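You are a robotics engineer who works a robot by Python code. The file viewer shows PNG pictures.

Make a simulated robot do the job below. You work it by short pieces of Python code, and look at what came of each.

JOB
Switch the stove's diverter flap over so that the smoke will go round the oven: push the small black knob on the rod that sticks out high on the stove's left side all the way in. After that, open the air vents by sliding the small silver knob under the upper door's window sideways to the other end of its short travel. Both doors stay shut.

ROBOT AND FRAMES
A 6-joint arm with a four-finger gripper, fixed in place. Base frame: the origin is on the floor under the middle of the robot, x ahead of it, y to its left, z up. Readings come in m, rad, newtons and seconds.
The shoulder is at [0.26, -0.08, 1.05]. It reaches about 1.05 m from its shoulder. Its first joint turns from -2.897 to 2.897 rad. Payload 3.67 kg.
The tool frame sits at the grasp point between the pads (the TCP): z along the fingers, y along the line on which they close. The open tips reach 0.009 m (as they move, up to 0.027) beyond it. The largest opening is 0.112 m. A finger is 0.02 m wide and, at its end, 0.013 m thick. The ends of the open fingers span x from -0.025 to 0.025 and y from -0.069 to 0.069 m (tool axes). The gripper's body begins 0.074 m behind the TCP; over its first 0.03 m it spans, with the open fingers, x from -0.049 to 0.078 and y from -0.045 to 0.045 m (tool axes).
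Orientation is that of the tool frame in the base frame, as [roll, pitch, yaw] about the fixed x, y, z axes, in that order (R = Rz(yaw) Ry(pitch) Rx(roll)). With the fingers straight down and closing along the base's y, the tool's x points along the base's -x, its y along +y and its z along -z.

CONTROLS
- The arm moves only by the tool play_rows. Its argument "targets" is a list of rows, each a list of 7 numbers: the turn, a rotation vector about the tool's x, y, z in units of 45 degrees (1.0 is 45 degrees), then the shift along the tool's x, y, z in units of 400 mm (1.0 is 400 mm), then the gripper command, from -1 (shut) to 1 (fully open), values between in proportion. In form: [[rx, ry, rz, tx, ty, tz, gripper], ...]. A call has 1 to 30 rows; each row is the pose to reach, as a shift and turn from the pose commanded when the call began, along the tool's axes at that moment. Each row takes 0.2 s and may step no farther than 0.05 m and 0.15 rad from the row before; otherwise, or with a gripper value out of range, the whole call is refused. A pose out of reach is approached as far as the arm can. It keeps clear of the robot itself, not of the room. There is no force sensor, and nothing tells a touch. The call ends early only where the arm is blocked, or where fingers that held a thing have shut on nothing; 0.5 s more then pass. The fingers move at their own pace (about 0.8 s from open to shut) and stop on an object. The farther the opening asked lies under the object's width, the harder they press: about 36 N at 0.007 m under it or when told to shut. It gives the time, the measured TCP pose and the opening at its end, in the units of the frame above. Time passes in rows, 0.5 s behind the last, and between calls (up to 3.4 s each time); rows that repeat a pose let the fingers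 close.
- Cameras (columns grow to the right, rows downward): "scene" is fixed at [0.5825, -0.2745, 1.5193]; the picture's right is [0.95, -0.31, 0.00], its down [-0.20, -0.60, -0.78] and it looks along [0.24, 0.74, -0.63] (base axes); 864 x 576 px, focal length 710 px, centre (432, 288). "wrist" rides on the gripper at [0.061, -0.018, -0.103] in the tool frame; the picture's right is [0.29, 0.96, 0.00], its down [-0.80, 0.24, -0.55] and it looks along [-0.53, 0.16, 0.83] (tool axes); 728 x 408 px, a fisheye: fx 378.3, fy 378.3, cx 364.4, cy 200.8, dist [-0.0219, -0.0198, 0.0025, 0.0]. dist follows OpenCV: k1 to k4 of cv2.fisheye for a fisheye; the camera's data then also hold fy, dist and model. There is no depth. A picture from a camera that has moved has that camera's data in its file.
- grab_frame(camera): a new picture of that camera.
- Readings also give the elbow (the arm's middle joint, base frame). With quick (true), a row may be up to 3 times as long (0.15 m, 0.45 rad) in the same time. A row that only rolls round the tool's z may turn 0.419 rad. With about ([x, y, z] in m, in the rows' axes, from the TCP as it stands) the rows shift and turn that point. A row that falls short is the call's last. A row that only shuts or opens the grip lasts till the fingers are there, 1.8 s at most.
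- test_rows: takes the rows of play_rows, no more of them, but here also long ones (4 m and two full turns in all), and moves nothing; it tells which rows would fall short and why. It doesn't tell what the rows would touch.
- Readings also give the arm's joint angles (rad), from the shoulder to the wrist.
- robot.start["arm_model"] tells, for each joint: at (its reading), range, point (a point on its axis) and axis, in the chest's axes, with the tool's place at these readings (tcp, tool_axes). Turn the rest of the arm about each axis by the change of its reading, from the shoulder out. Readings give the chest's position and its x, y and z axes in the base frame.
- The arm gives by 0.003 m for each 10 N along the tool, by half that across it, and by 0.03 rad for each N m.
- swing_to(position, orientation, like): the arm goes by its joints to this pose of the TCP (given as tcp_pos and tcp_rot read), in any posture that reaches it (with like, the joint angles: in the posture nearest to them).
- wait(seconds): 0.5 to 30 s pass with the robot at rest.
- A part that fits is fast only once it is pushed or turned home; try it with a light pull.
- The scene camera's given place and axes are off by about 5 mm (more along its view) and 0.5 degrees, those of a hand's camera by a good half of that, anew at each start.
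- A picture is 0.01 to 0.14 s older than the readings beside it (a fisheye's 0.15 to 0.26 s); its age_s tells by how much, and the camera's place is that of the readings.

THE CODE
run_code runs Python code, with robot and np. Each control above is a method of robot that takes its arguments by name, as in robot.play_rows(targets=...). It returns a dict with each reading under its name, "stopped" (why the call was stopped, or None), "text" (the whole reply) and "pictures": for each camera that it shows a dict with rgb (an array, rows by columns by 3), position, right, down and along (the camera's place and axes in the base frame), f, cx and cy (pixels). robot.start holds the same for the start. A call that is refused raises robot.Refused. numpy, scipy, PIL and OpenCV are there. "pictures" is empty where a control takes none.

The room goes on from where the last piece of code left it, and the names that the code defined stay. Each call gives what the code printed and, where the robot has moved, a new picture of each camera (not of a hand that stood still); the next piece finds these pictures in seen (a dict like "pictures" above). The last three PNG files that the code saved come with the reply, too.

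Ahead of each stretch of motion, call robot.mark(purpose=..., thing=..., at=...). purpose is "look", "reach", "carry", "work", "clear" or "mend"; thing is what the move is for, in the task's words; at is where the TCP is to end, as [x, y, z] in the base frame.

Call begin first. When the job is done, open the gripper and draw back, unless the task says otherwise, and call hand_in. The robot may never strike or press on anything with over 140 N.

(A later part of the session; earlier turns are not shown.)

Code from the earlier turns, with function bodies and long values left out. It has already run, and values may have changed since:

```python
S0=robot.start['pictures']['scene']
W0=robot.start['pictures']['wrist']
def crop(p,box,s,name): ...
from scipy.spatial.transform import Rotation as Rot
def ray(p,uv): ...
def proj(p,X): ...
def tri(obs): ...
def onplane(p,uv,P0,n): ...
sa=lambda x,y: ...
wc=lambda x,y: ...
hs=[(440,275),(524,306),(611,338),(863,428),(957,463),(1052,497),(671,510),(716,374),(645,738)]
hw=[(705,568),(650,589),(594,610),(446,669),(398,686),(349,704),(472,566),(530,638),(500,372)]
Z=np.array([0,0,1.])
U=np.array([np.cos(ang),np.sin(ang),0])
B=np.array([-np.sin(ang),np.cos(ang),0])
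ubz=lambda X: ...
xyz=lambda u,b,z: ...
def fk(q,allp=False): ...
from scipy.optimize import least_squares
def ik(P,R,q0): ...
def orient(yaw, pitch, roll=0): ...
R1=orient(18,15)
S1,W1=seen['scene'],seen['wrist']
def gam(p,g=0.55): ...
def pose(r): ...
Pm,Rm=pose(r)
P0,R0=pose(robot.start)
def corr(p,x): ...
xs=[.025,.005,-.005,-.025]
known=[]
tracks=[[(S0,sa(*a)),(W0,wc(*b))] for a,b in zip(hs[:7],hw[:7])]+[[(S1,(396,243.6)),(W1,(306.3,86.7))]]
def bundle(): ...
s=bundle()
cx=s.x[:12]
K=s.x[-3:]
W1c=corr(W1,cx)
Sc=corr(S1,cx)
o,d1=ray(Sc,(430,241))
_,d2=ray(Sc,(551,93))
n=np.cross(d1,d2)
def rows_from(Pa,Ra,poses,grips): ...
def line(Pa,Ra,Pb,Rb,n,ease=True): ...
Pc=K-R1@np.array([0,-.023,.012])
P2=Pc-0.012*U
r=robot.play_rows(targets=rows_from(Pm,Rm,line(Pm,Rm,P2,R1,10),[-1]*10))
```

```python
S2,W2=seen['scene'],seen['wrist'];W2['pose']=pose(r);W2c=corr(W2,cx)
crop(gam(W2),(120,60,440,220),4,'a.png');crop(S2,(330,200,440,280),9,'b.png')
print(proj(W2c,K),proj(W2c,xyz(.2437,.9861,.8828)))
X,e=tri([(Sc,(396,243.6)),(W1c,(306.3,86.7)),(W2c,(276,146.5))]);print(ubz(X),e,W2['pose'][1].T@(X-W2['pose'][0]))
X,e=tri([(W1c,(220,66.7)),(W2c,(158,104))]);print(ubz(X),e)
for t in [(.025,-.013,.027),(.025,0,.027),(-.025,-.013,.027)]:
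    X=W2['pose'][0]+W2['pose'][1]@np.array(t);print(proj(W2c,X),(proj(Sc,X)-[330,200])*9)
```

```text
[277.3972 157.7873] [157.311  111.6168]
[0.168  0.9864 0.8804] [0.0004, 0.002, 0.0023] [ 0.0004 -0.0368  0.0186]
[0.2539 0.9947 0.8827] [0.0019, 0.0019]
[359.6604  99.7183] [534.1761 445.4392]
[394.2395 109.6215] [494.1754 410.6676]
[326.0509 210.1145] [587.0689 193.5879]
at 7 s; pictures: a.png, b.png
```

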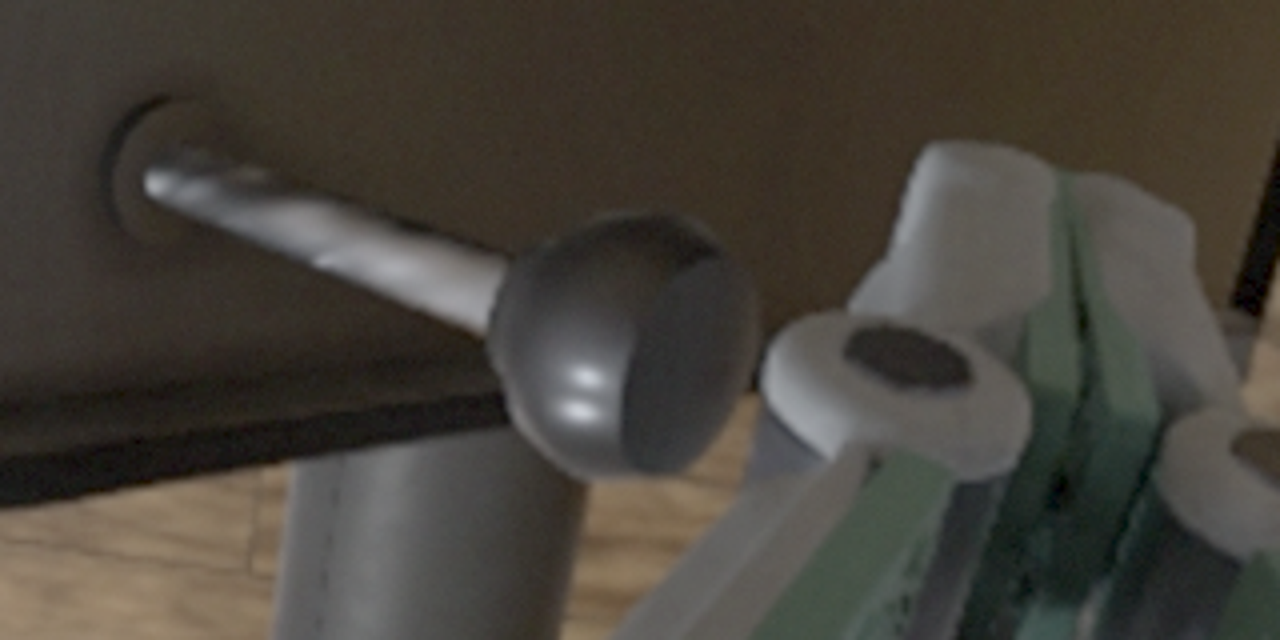

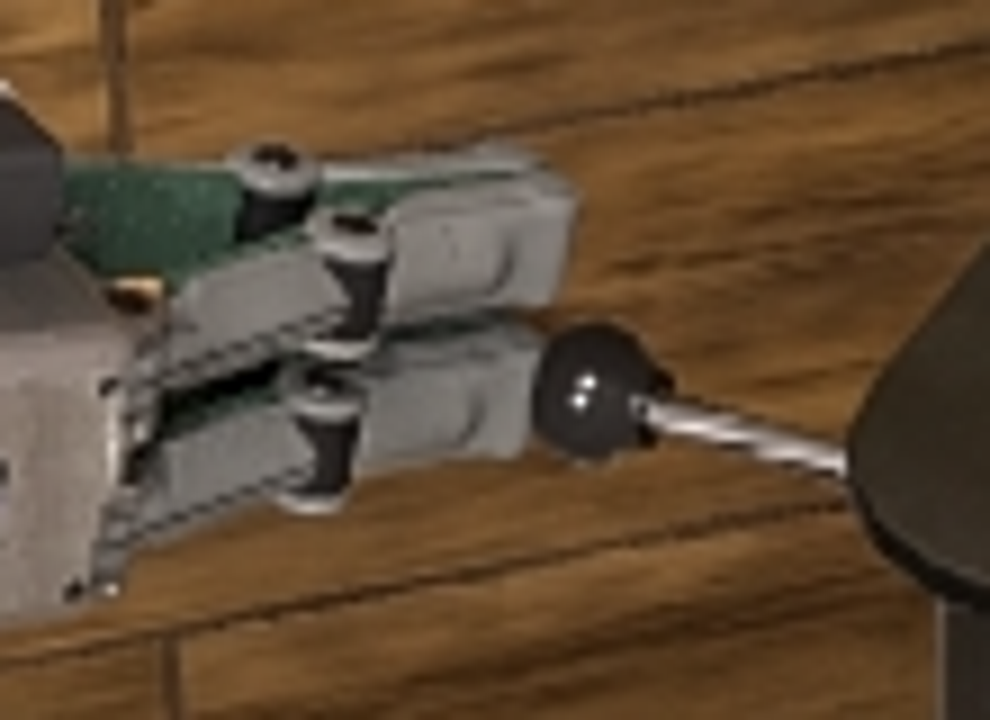

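```python
Pa,Ra=pose(r);Pcmd=Pa.copy()
P3=Pa+0.058*U-0.002*Z
robot.mark(purpose="work",thing="small black knob on the rod",at=P3.tolist())
ps=[(P*np.array([1,1,0])+Z*(Pa[2]-0.002*min(1,(i+1)/3)),R) for i,(P,R) in enumerate(line(Pa,Ra,P3,Ra,11))]
r=robot.play_rows(targets=rows_from(Pa,Ra,ps,[-1]*11));Pcmd=P3
print(r['text'],ubz(P3),ubz(r['tcp_pos']))
```

```text
clock: 9.0
tcp_pos: [0.8188, 0.5839, 0.8837]
tcp_rot: [-3.141, 1.304, -2.825]
finger_gap: 0.0
joint angles: [-1.079, 1.124, 0.0, 1.103, 1.257, -0.778, -0.895]
elbow: [0.4492, 0.272, 1.1984]
joints allow a turn about the tool's z of: [3.84, -2.094]
chest position: [0.2615, 0.001, 1.0495]
chest axes: [[1.0, 0.0, -0.0014], [0.0, 1.0, -0.0017], [0.0014, 0.0017, 1.0]] [0.1851 0.9881 0.8837] [0.1834 0.9888 0.8837]
at 9 s; pictures: scene, wrist
```

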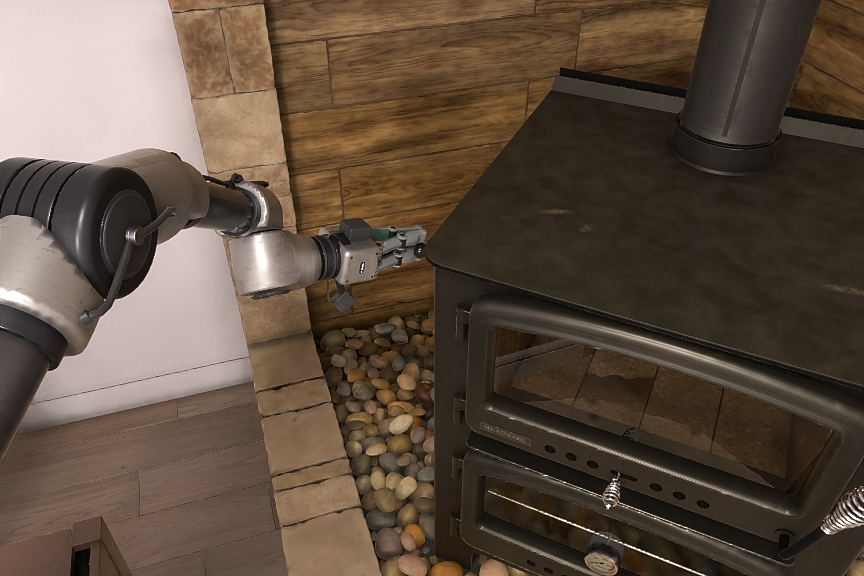

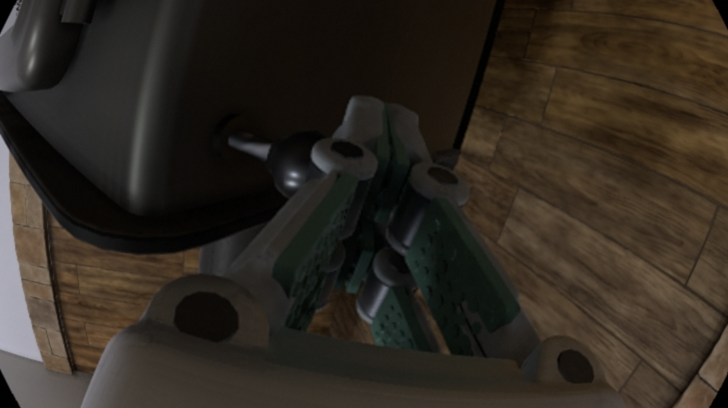

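```python
S3,W3=seen['scene'],seen['wrist'];W3['pose']=pose(r);W3c=corr(W3,cx)
crop(gam(W3),(160,80,400,240),5,'a.png');crop(S3,(360,200,470,280),9,'b.png')
for uv in [(229,139),(268,153),(302,165)]: print(ubz(onplane(W3c,uv,K,B)))
X,e=tri([(W1c,(220,66.7)),(W2c,(157,105)),(W3c,(229,139))]);print(ubz(X),e)
```

```text
[0.2453 0.9861 0.8811]
[0.2253 0.9861 0.8806]
[0.2102 0.9861 0.8801]
[0.2498 0.991  0.8825] [0.0017, 0.0019, 0.0002]
at 9 s; pictures: a.png, b.png
```

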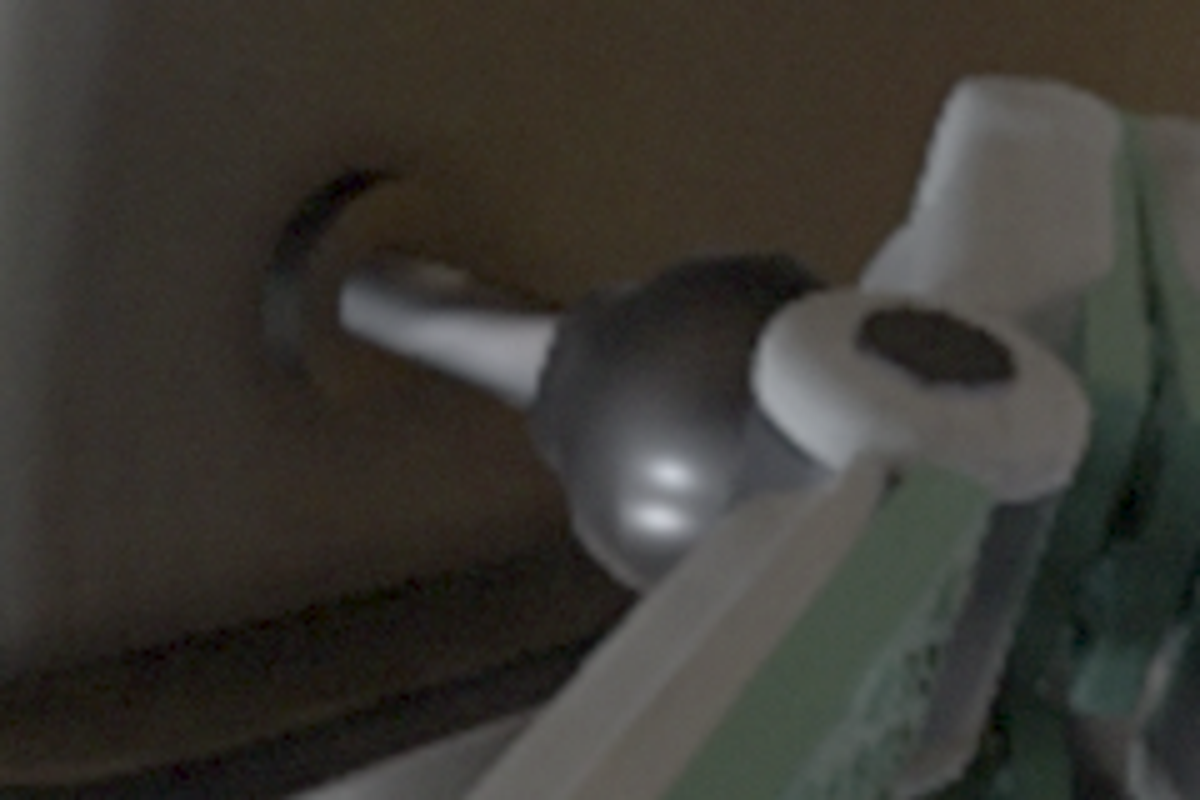

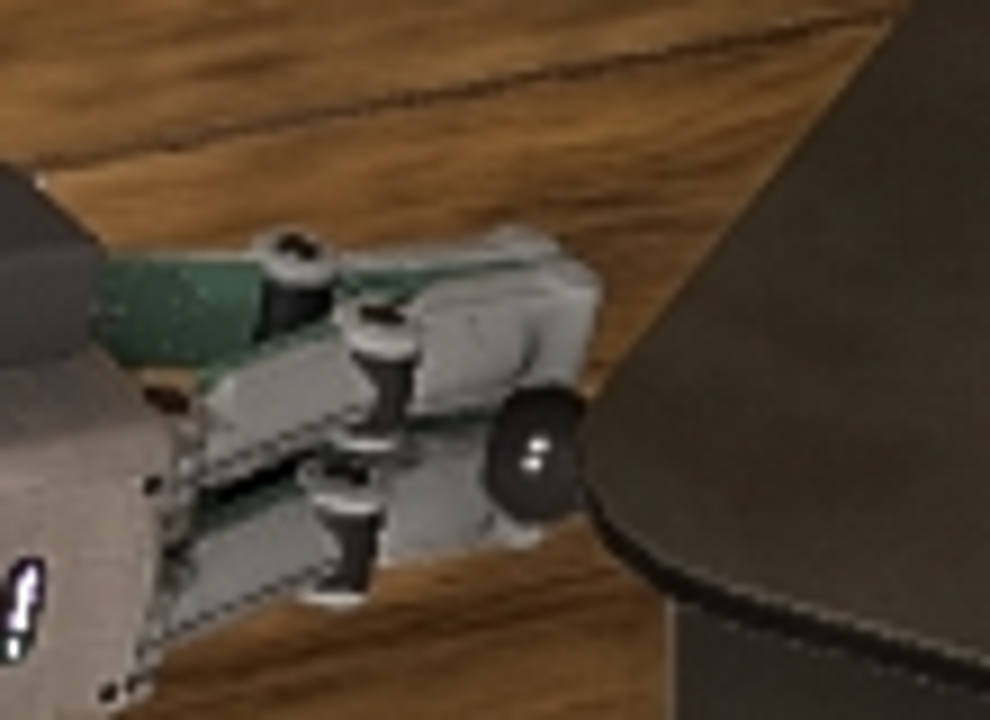

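```python
def nudge(d,n,g):
    global Pcmd
    rr=robot.play_rows(targets=rows_from(np.zeros(3),Ra,line(np.zeros(3),Ra,d,Ra,n),[g]*n));Pcmd=Pcmd+d
    print(rr['text'],'\ncmd',ubz(Pcmd),'meas',ubz(rr['tcp_pos']));return rr
robot.mark(purpose="work",thing="small black knob on the rod",at=(Pcmd+.012*U).tolist())
r=nudge(.012*U,4,-1)
W4=robot.grab_frame(camera='wrist')['pictures']['wrist'];W4['pose']=pose(r);crop(gam(W4),(160,80,400,240),5,'a.png')
```

```text
clock: 10.1
tcp_pos: [0.8277, 0.5749, 0.8815]
tcp_rot: [3.138, 1.302, -2.829]
finger_gap: 0.0
joint angles: [-1.065, 1.117, 0.0, 1.119, 1.234, -0.768, -0.876]
elbow: [0.453, 0.2675, 1.1987]
joints allow a turn about the tool's z of: [3.84, -2.094]
chest position: [0.2615, 0.0011, 1.0495]
chest axes: [[1.0, 0.0001, -0.0015], [-0.0001, 1.0, -0.0018], [0.0015, 0.0018, 1.0]] 
cmd [0.1971 0.9881 0.8837] meas [0.196  0.9885 0.8815]
at 10 s; pictures: scene, wrist, a.png
```

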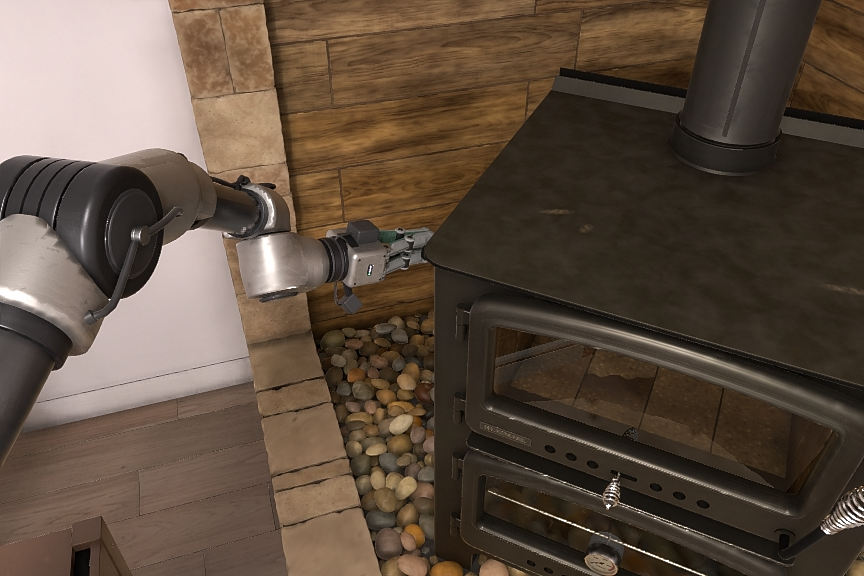

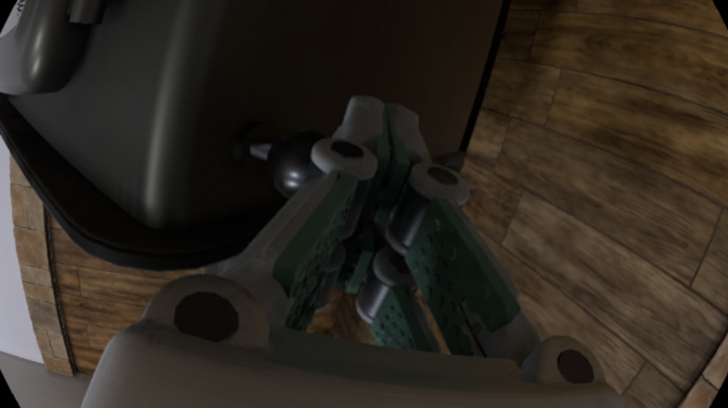

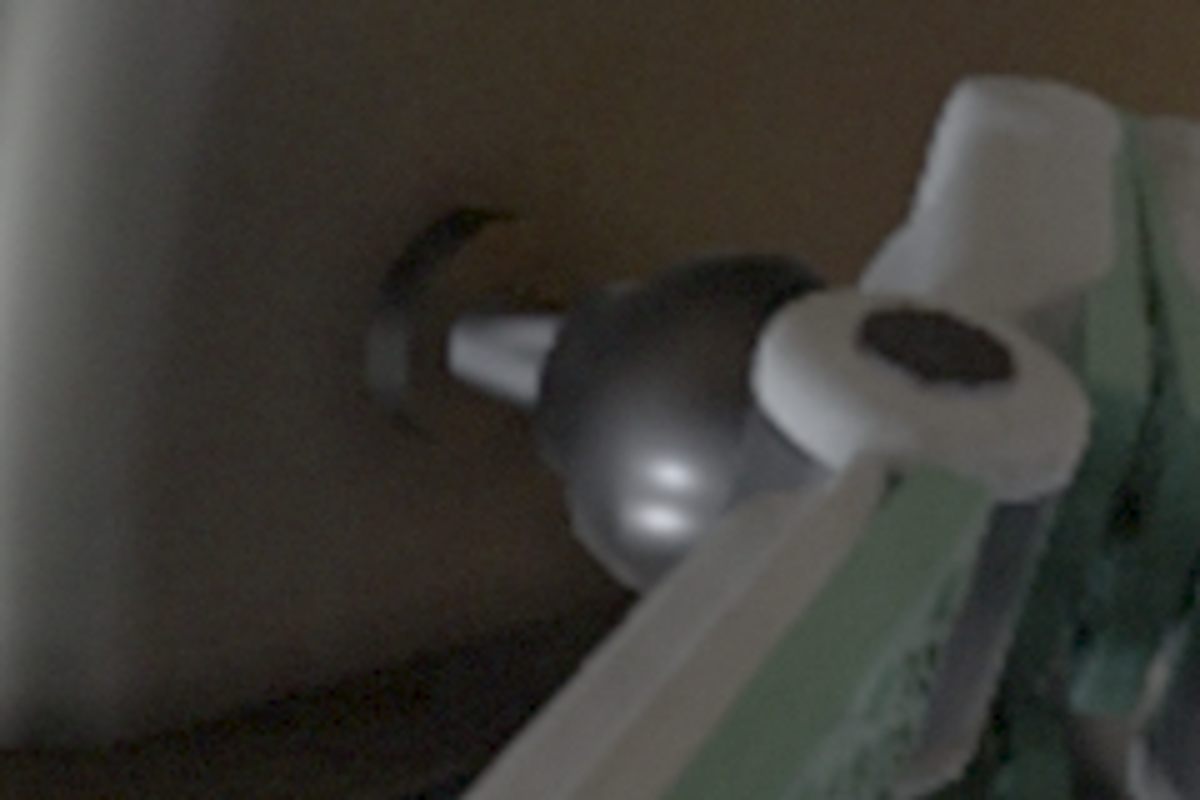

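```python
robot.mark(purpose="work",thing="small black knob on the rod",at=(Pcmd+.011*U).tolist())
r=nudge(.011*U,4,-1)
W5=robot.grab_frame(camera='wrist')['pictures']['wrist'];W5['pose']=pose(r);crop(gam(W5),(160,80,400,240),5,'a.png')
```

```text
clock: 11.0
tcp_pos: [0.8312, 0.5707, 0.8822]
tcp_rot: [3.137, 1.301, -2.823]
finger_gap: 0.0
joint angles: [-1.054, 1.112, 0.0, 1.133, 1.215, -0.761, -0.859]
elbow: [0.4551, 0.265, 1.2013]
joints allow a turn about the tool's z of: [3.84, -2.094]
chest position: [0.2613, 0.0019, 1.0489]
chest axes: [[1.0, 0.0003, -0.0012], [-0.0003, 1.0, -0.0022], [0.0012, 0.0022, 1.0]] 
cmd [0.2081 0.9881 0.8837] meas [0.2015 0.9879 0.8822]
at 11 s; pictures: scene, wrist, a.png
```

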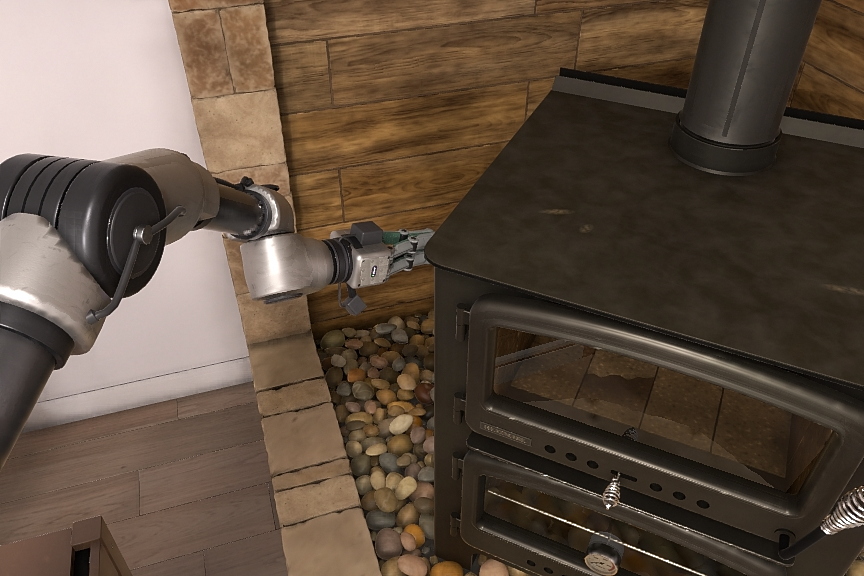

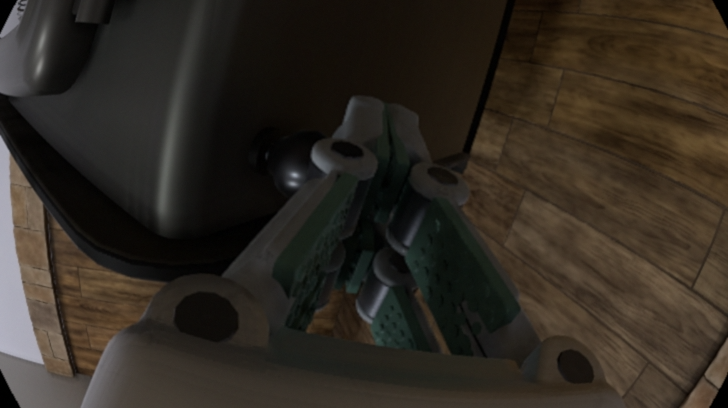

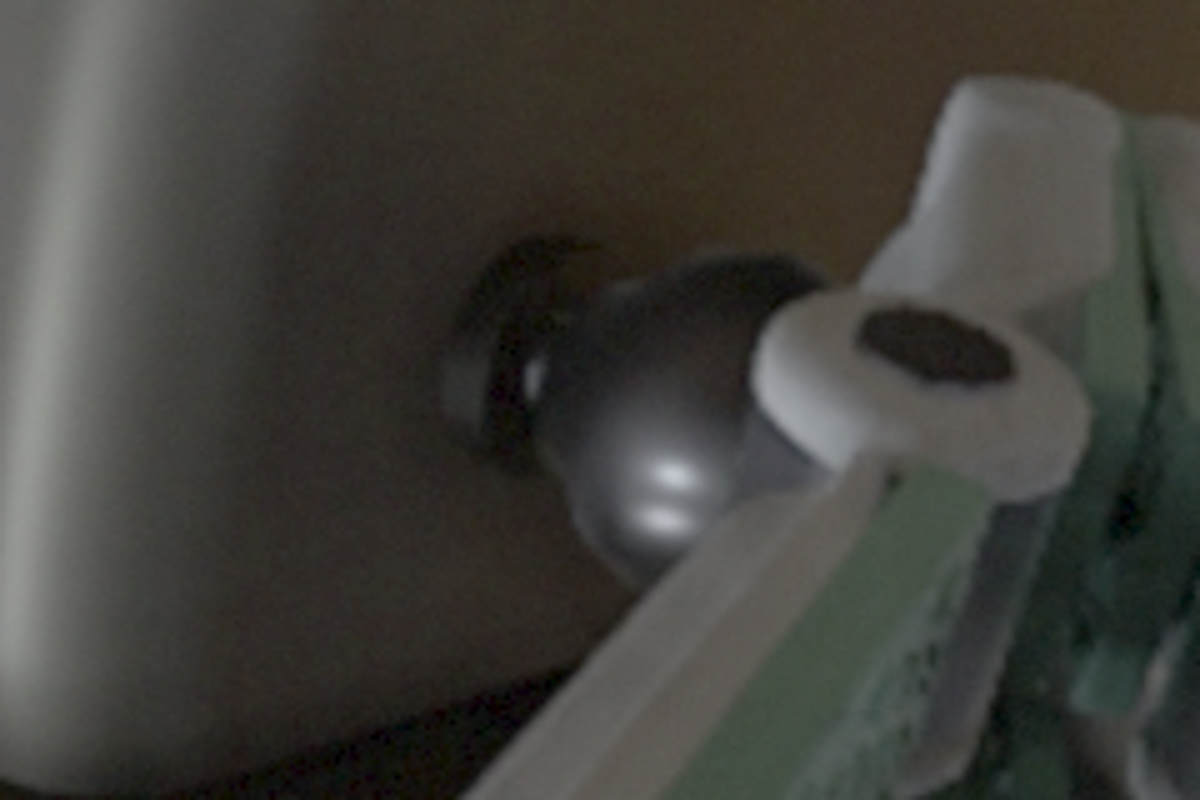

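```python
for a in [(340,303),(448,348),(525,378)]:
    print(ubz(onplane(W3c,(160+a[0]/5,80+a[1]/5),K,B)))
Pn,Rn=pose(r)
for t in [(-.025,-.013,.027),(-.026,-.022,-.02),(-.049,-.045,-.074),(.078,-.045,-.074)]: print(t,ubz(Pn+Rn@np.array(t)))
crop(S0,(585,455,655,520),14,'a.png')
for nm,uv in [('slotL',sa(683,366)),('slotR',sa(789,399)),('stem',sa(716,375))]: print(nm,ubz(onplane(Sc,uv,.9263*B,B)))
for nm,uv in [('tip',sa(671,510)),('wideL',sa(652,468)),('wideR',sa(720,470)),('neck',sa(706,398))]: print(nm,ubz(onplane(Sc,uv,.6145*Z,Z)))
# lower door top edge/ledge, upper door handle
print('ledge',[ubz(onplane(Sc,sa(420,382),b*B,B)) for b in (.92,.93,.94)])
print('handle',[ubz(onplane(Sc,(845,510),b*B,B)) for b in (.80,.85,.88)],ubz(onplane(Sc,(786,538),.926*B,B)))
```

```text
[0.2457 0.9861 0.8819]
[0.234  0.9861 0.882 ]
[0.2263 0.9861 0.8819]
(-0.025, -0.013, 0.027) [0.2281 1.0109 0.8991]
(-0.026, -0.022, -0.02) [0.2153 0.9668 0.9126]
(-0.049, -0.045, -0.074) [0.2146 0.9154 0.9491]
(0.078, -0.045, -0.074) [0.1988 0.8855 0.8267]
slotL [0.564  0.9263 0.6128]
slotR [0.6042 0.9263 0.6162]
stem [0.5766 0.9263 0.6146]
tip [0.5767 0.8606 0.6145]
wideL [0.5657 0.8751 0.6145]
wideR [0.5886 0.8853 0.6145]
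neck [0.5758 0.9144 0.6145]
ledge [array([0.4665, 0.92  , 0.552 ]), array([0.4645, 0.93  , 0.5384]), array([0.4625, 0.94  , 0.5248])]
handle [array([0.8169, 0.8   , 0.8492]), array([0.8344, 0.85  , 0.7927]), array([0.8449, 0.88  , 0.7588])] [0.8172 0.926  0.6092]
at 11 s; pictures: a.png
```

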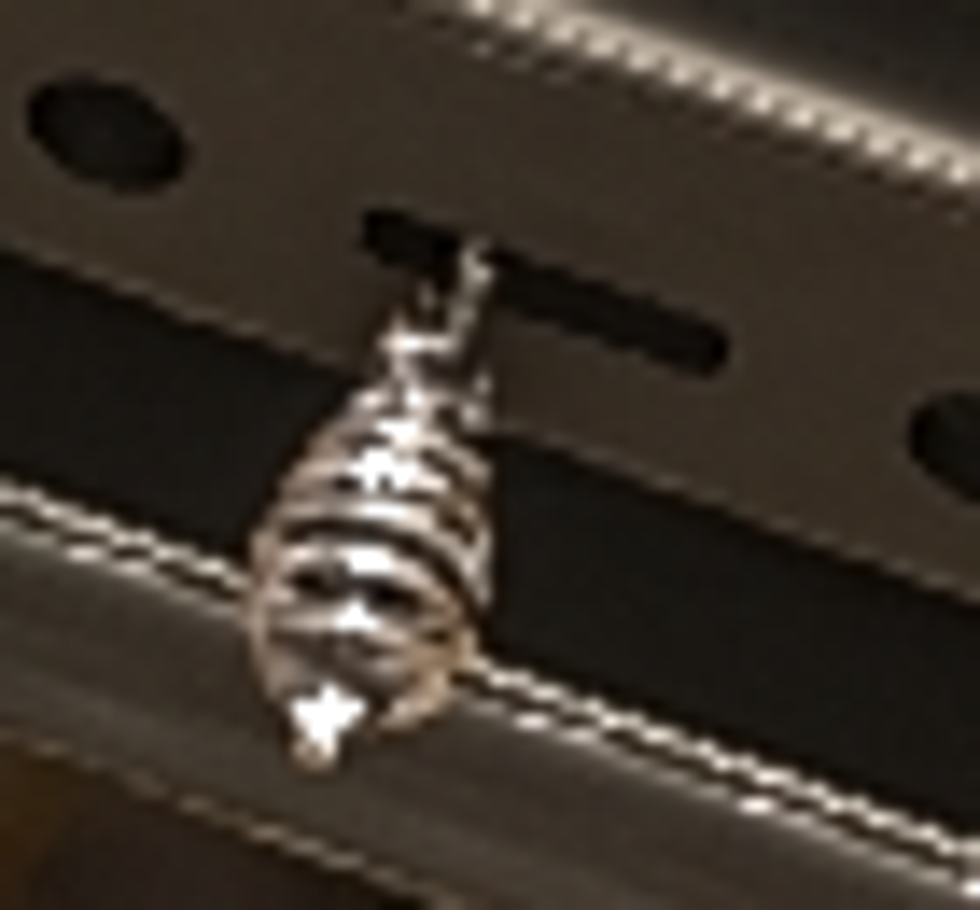

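```python
from scipy.interpolate import CubicSpline
R2=orient(43,15)
wp=np.array([ubz(Pcmd),(0.186,0.976,0.883),(0.178,0.90,0.872),(0.245,0.83,0.83),(0.40,0.803,0.715),(0.515,0.82,0.635),(0.536,0.868,0.619)])
d=np.r_[0,np.cumsum(np.linalg.norm(np.diff(wp,axis=0),axis=1))];cs=CubicSpline(d,wp,bc_type='natural')
n=24;rv=Rot.from_matrix(Ra.T@R2).as_rotvec();ps=[];q=np.array(r['joint angles'])
for i in range(1,n+1):
    s=i/n;s=s*s*(3-2*s);t=np.clip((s-.15)/.75,0,1);t=t*t*(3-2*t)
    P=xyz(*cs(s*d[-1]));R=Ra@Rot.from_rotvec(rv*t).as_matrix();ps.append((P,R));q,e=ik(P,R,q)
    print(ubz(P),ubz(P+R@np.array([-.025,-.013,.027])),q.round(2),round(e,4))
rows=rows_from(Pcmd,Ra,ps,[-1]*n)
print(robot.test_rows(targets=rows)['text'])
```

```text
[0.2052 0.9869 0.8836] [0.232  1.0095 0.9006] [-1.05  1.12  0.    1.12  1.22 -0.77 -0.87] 0.0
[0.197  0.9831 0.8835] [0.2239 1.0057 0.9005] [-1.07  1.12  0.    1.13  1.23 -0.78 -0.87] 0.0
[0.1856 0.9757 0.883 ] [0.2125 0.9983 0.9   ] [-1.09  1.11  0.    1.15  1.23 -0.8  -0.86] 0.0
[0.1758 0.9611 0.8817] [0.2026 0.9837 0.8987] [-1.11  1.09  0.    1.2   1.22 -0.82 -0.82] 0.0
[0.1715 0.9381 0.8791] [0.1984 0.9607 0.8961] [-1.13  1.06  0.    1.29  1.19 -0.86 -0.75] 0.0
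[0.1752 0.9092 0.8741] [0.202  0.9318 0.8911] [-1.14  1.02  0.    1.41  1.14 -0.9  -0.66] 0.0
[0.187  0.8806 0.866 ] [0.2137 0.9035 0.883 ] [-1.14  1.    0.    1.53  1.08 -0.94 -0.55] 0.0
[0.2062 0.8565 0.8542] [0.2325 0.8798 0.8712] [-1.13  0.99  0.    1.64  0.98 -0.97 -0.44] 0.0
[0.2309 0.8377 0.839 ] [0.2565 0.8618 0.8561] [-1.1   0.99  0.    1.73  0.87 -1.01 -0.33] 0.0
[0.2581 0.8242 0.8212] [0.2827 0.8493 0.8382] [-1.05  1.01  0.    1.81  0.73 -1.06 -0.22] 0.0
[0.2859 0.8154 0.8013] [0.3093 0.8416 0.8184] [-1.    1.05  0.    1.86  0.59 -1.11 -0.13] 0.0
[0.3145 0.8103 0.7798] [0.3363 0.8377 0.7969] [-0.93  1.09  0.    1.89  0.44 -1.16 -0.07] 0.0
[0.3439 0.8074 0.7572] [0.3642 0.836  0.7743] [-0.84  1.14  0.    1.9   0.29 -1.21 -0.03] 0.0
[0.3743 0.8052 0.734 ] [0.3932 0.8348 0.7511] [-0.76  1.2   0.    1.89  0.14 -1.25 -0.01] 0.0
[0.4058 0.8024 0.7108] [0.4233 0.8328 0.7279] [-0.67  1.25  0.    1.86  0.01 -1.28 -0.  ] 0.0
[0.4374 0.799  0.6886] [0.4537 0.8301 0.7057] [-0.58  1.3   0.    1.82 -0.12 -1.29  0.  ] 0.0
[0.4662 0.7984 0.6687] [0.4817 0.8299 0.6859] [-0.51  1.35  0.    1.76 -0.22 -1.28  0.01] 0.0
[0.4902 0.8028 0.6523] [0.5051 0.8345 0.6695] [-0.46  1.39  0.    1.69 -0.29 -1.26  0.02] 0.0
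[0.5081 0.8128 0.6399] [0.5228 0.8446 0.6571] [-0.43  1.43  0.    1.62 -0.33 -1.22  0.03] 0.0
[0.52   0.8274 0.6313] [0.5347 0.8593 0.6485] [-0.41  1.46  0.    1.54 -0.35 -1.18  0.05] 0.0
[0.5275 0.8432 0.6257] [0.5422 0.8751 0.6429] [-0.41  1.49  0.    1.46 -0.36 -1.13  0.07] 0.0
[0.5322 0.8564 0.622 ] [0.5469 0.8883 0.6392] [-0.41  1.51  0.    1.4  -0.37 -1.1   0.08] 0.0
[0.535  0.865  0.6198] [0.5497 0.8968 0.6369] [-0.41  1.53  0.    1.36 -0.37 -1.07  0.09] 0.0
[0.536 0.868 0.619] [0.5507 0.8998 0.6362] [-0.41  1.53  0.    1.35 -0.37 -1.07  0.1 ] 0.0
every row is in reach
at 11 s; pictures: scene, wrist
```

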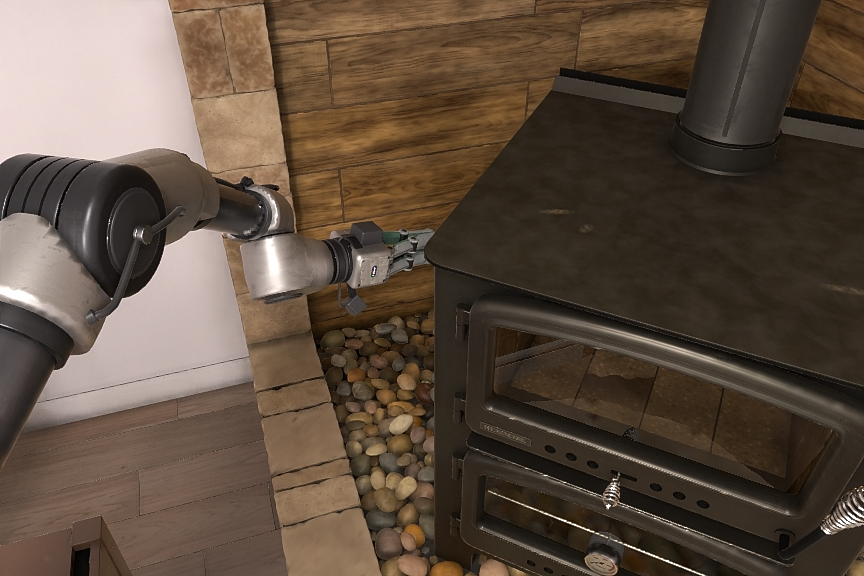

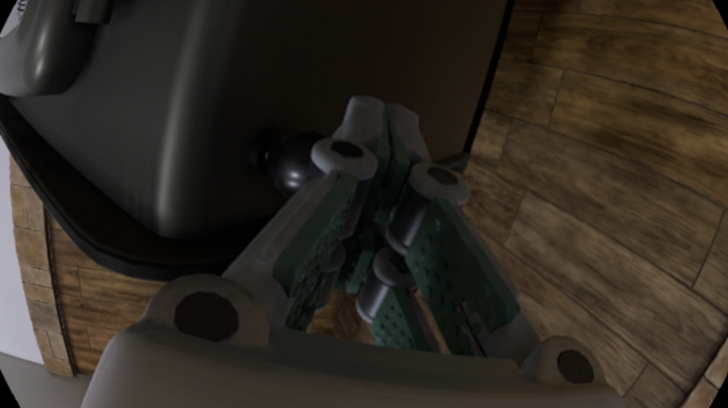

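```python
n=6;ps=[]
for i in range(1,n+1):
    s=i/n;s=s*s*(3-2*s);ps.append((xyz(*cs(s*d[2])),Ra))
robot.mark(purpose="clear",thing="small black knob on the rod",at=ps[-1][0].tolist())
r=robot.play_rows(targets=rows_from(Pcmd,Ra,ps,[-1]*n));Pcmd=ps[-1][0]
print(r['text'],ubz(Pcmd),ubz(r['tcp_pos']))
W6=robot.grab_frame(camera='wrist')['pictures']['wrist'];W6['pose']=pose(r)
c=proj(corr(W6,cx),xyz(.235,.986,.882)).astype(int);crop(gam(W6),(c[0]-80,c[1]-60,c[0]+80,c[1]+60),6,'a.png')
```

```text
clock: 12.6
tcp_pos: [0.7533, 0.5241, 0.87]
tcp_rot: [3.138, 1.303, -2.832]
finger_gap: 0.0
joint angles: [-1.143, 1.011, 0.0, 1.452, 1.122, -0.913, -0.623]
elbow: [0.4187, 0.267, 1.2424]
joints allow a turn about the tool's z of: [3.491, -2.269]
chest position: [0.2614, 0.0014, 1.0503]
chest axes: [[1.0, 0.0001, -0.0014], [-0.0001, 1.0, -0.0014], [0.0014, 0.0014, 1.0]] [0.178 0.9   0.872] [0.1778 0.9003 0.87  ]
at 13 s; pictures: scene, wrist, a.png
```

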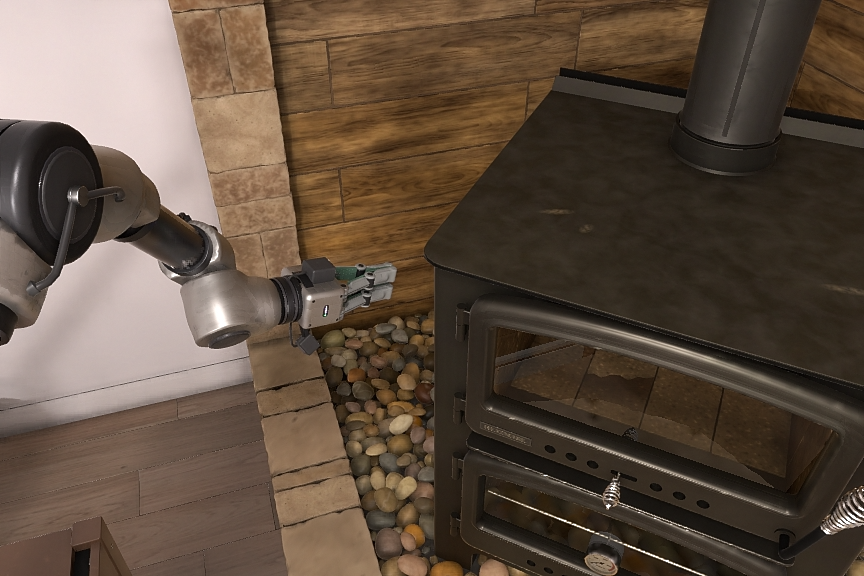

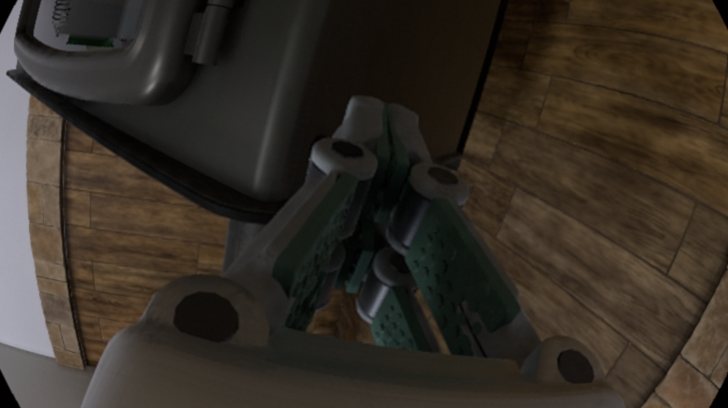

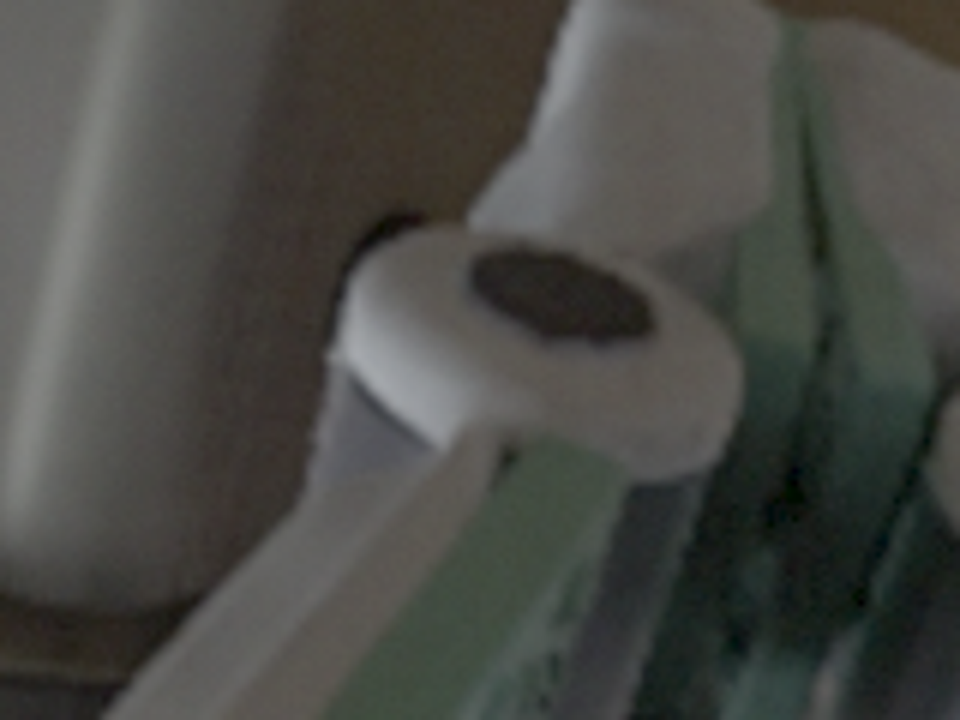

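```python
crop(seen['scene'],(385,225,455,285),10,'b.png')
print('knob outer face in scene',proj(Sc,xyz(.229-.011,.986,.882)))
n=20;ps=[]
for i in range(1,n+1):
    s=i/n;s=s*s*(3-2*s);dd=d[2]+s*(d[-1]-d[2]);t=np.clip(s/.9,0,1);t=t*t*(3-2*t)
    ps.append((xyz(*cs(dd)),Ra@Rot.from_rotvec(rv*t).as_matrix()))
robot.mark(purpose="reach",thing="small silver air vent knob",at=ps[-1][0].tolist())
Pb=Pcmd-0.0012*Z
r=robot.play_rows(targets=rows_from(Pb,Ra,ps,[-1]*n));Pcmd=ps[-1][0];Ra=R2
print(r['text'],ubz(Pcmd),ubz(r['tcp_pos']))
S7=robot.grab_frame(camera='scene')['pictures']['scene'];crop(S7,(540,440,680,540),7,'a.png')
```

```text
knob outer face in scene [425.1089 251.2784]
clock: 17.0
tcp_pos: [0.9901, 0.2509, 0.6204]
tcp_rot: [-3.141, 1.309, -2.389]
finger_gap: 0.0
joint angles: [-0.41, 1.524, 0.0, 1.358, -0.377, -1.066, 0.098]
elbow: [0.6511, 0.0889, 1.0284]
joints allow a turn about the tool's z of: [2.793, -2.967]
chest position: [0.262, 0.0008, 1.0482]
chest axes: [[1.0, 0.0, -0.0018], [0.0, 1.0, -0.0004], [0.0018, 0.0004, 1.0]] [0.536 0.868 0.619] [0.5379 0.8683 0.6204]
at 17 s; pictures: scene, wrist, b.png, a.png
```

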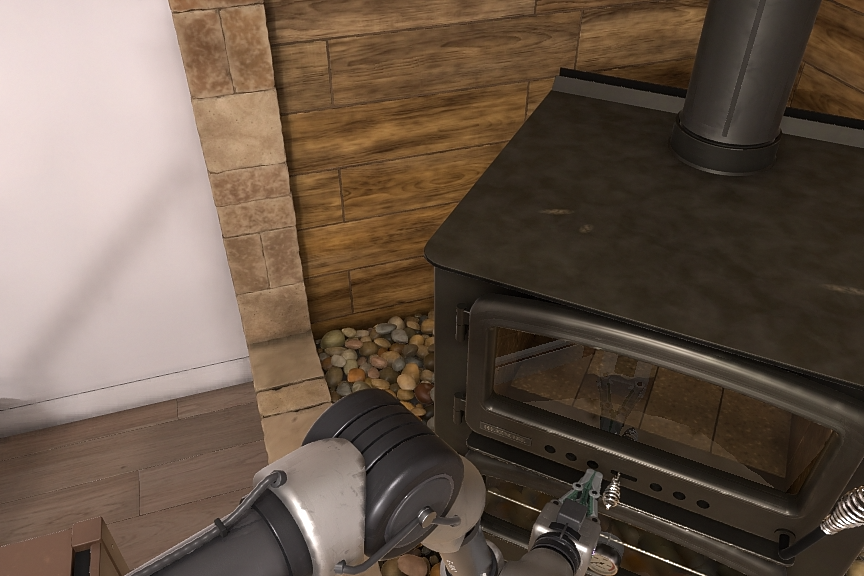

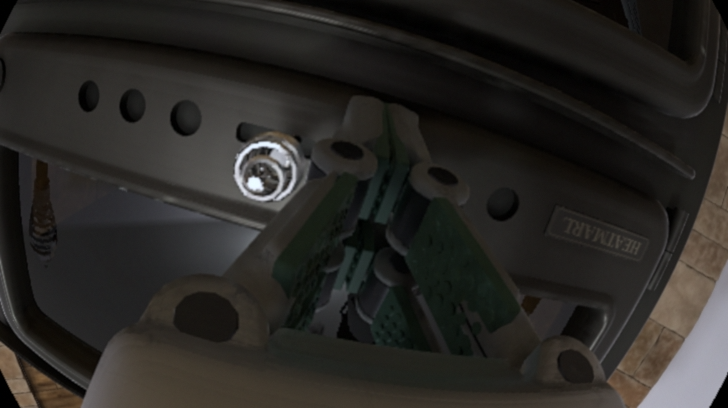

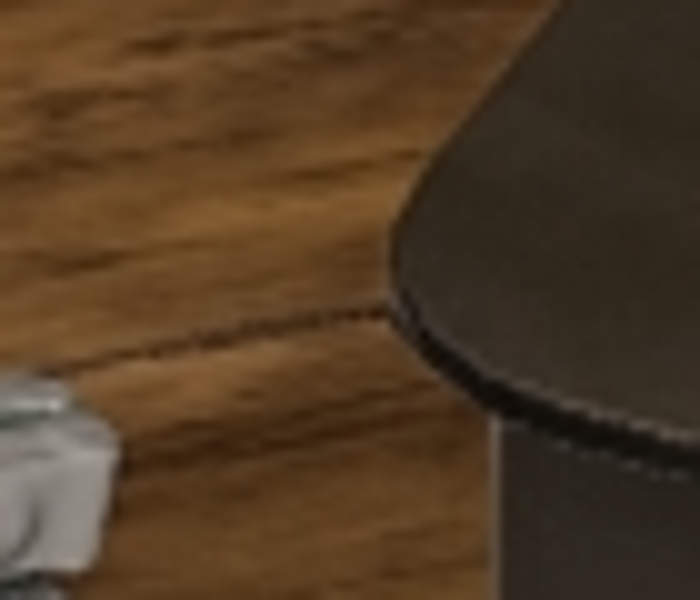

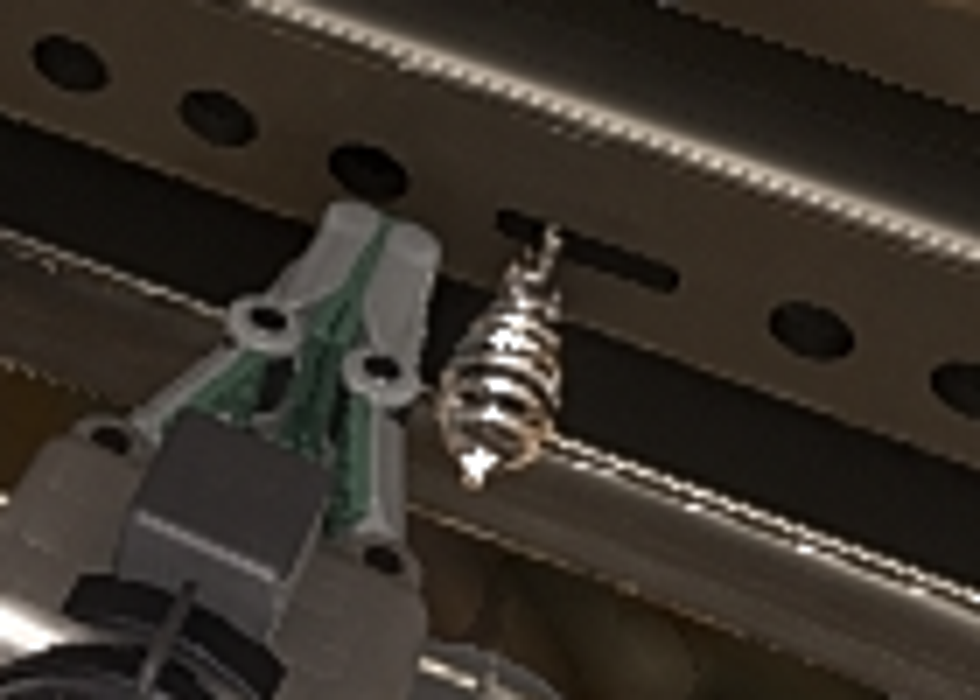

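```python
W7=seen['wrist'];W7['pose']=pose(r);W7c=corr(W7,cx);Pn,Rn=pose(r)
crop(gam(W7,.7),(60,60,360,220),4,'a.png')
s7=lambda x,y:(540+x/7,440+y/7)
for nm,a,b in [('tip',s7(476,468),(256,184)),('wide',s7(499,395),(267,169)),('h4',s7(811,329),(185.5,118)),('h5',sa(957,463),(132.5,105.5)),('h1',s7(70,61),(503,204)),('slotR',s7(681,281),(236,130))]:
    X,e=tri([(Sc,a),(W7c,b)]);print(nm,ubz(X),e,Rn.T@(X-Pn))
```

```text
tip [0.5756 0.8585 0.6196] [0.0013, 0.0013] [ 0.0028 -0.0381 -0.0074]
wide [0.5759 0.8776 0.6199] [0.0008, 0.0008] [-0.0024 -0.0374  0.011 ]
h4 [0.6309 0.9243 0.619 ] [0.0016, 0.0016] [-0.0143 -0.09    0.059 ]
h5 [0.6651 0.9248 0.6188] [0.0021, 0.0021] [-0.0147 -0.1241  0.0612]
h1 [0.4667 0.922  0.6188] [0.0004, 0.0004] [-0.0114  0.0739  0.0487]
slotR [0.6031 0.924  0.6189] [0.0014, 0.0014] [-0.0138 -0.0623  0.0574]
at 17 s; pictures: a.png
```

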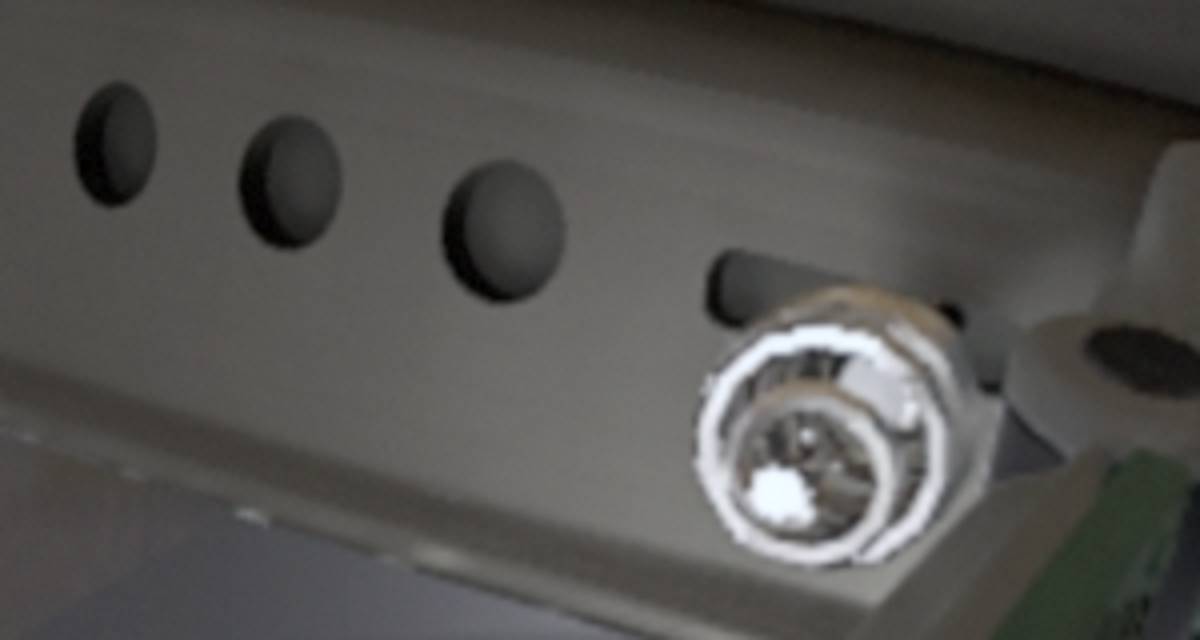

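```python
Pcmd=Pn.copy()
robot.mark(purpose="work",thing="small silver air vent knob",at=(Pcmd+.034*U).tolist())
r=nudge(.034*U,8,-1)
W8=robot.grab_frame(camera='wrist')['pictures']['wrist'];W8['pose']=pose(r);crop(gam(W8,.7),(90,60,390,220),4,'b.png')
S8=robot.grab_frame(camera='scene')['pictures']['scene'];crop(S8,(540,440,680,540),7,'a.png')
```

```text
clock: 18.9
tcp_pos: [1.0103, 0.2343, 0.6189]
tcp_rot: [-3.12, 1.313, -2.359]
finger_gap: 0.0
joint angles: [-0.361, 1.546, 0.0, 1.3, -0.447, -1.044, 0.124]
elbow: [0.6548, 0.0699, 1.0209]
joints allow a turn about the tool's z of: [2.793, -3.142]
chest position: [0.2621, 0.0014, 1.0483]
chest axes: [[1.0, 0.0004, -0.0014], [-0.0004, 1.0, -0.0007], [0.0014, 0.0007, 1.0]] 
cmd [0.5719 0.8683 0.6204] meas [0.564  0.8704 0.6189]
at 19 s; pictures: scene, wrist, b.png, a.png
```

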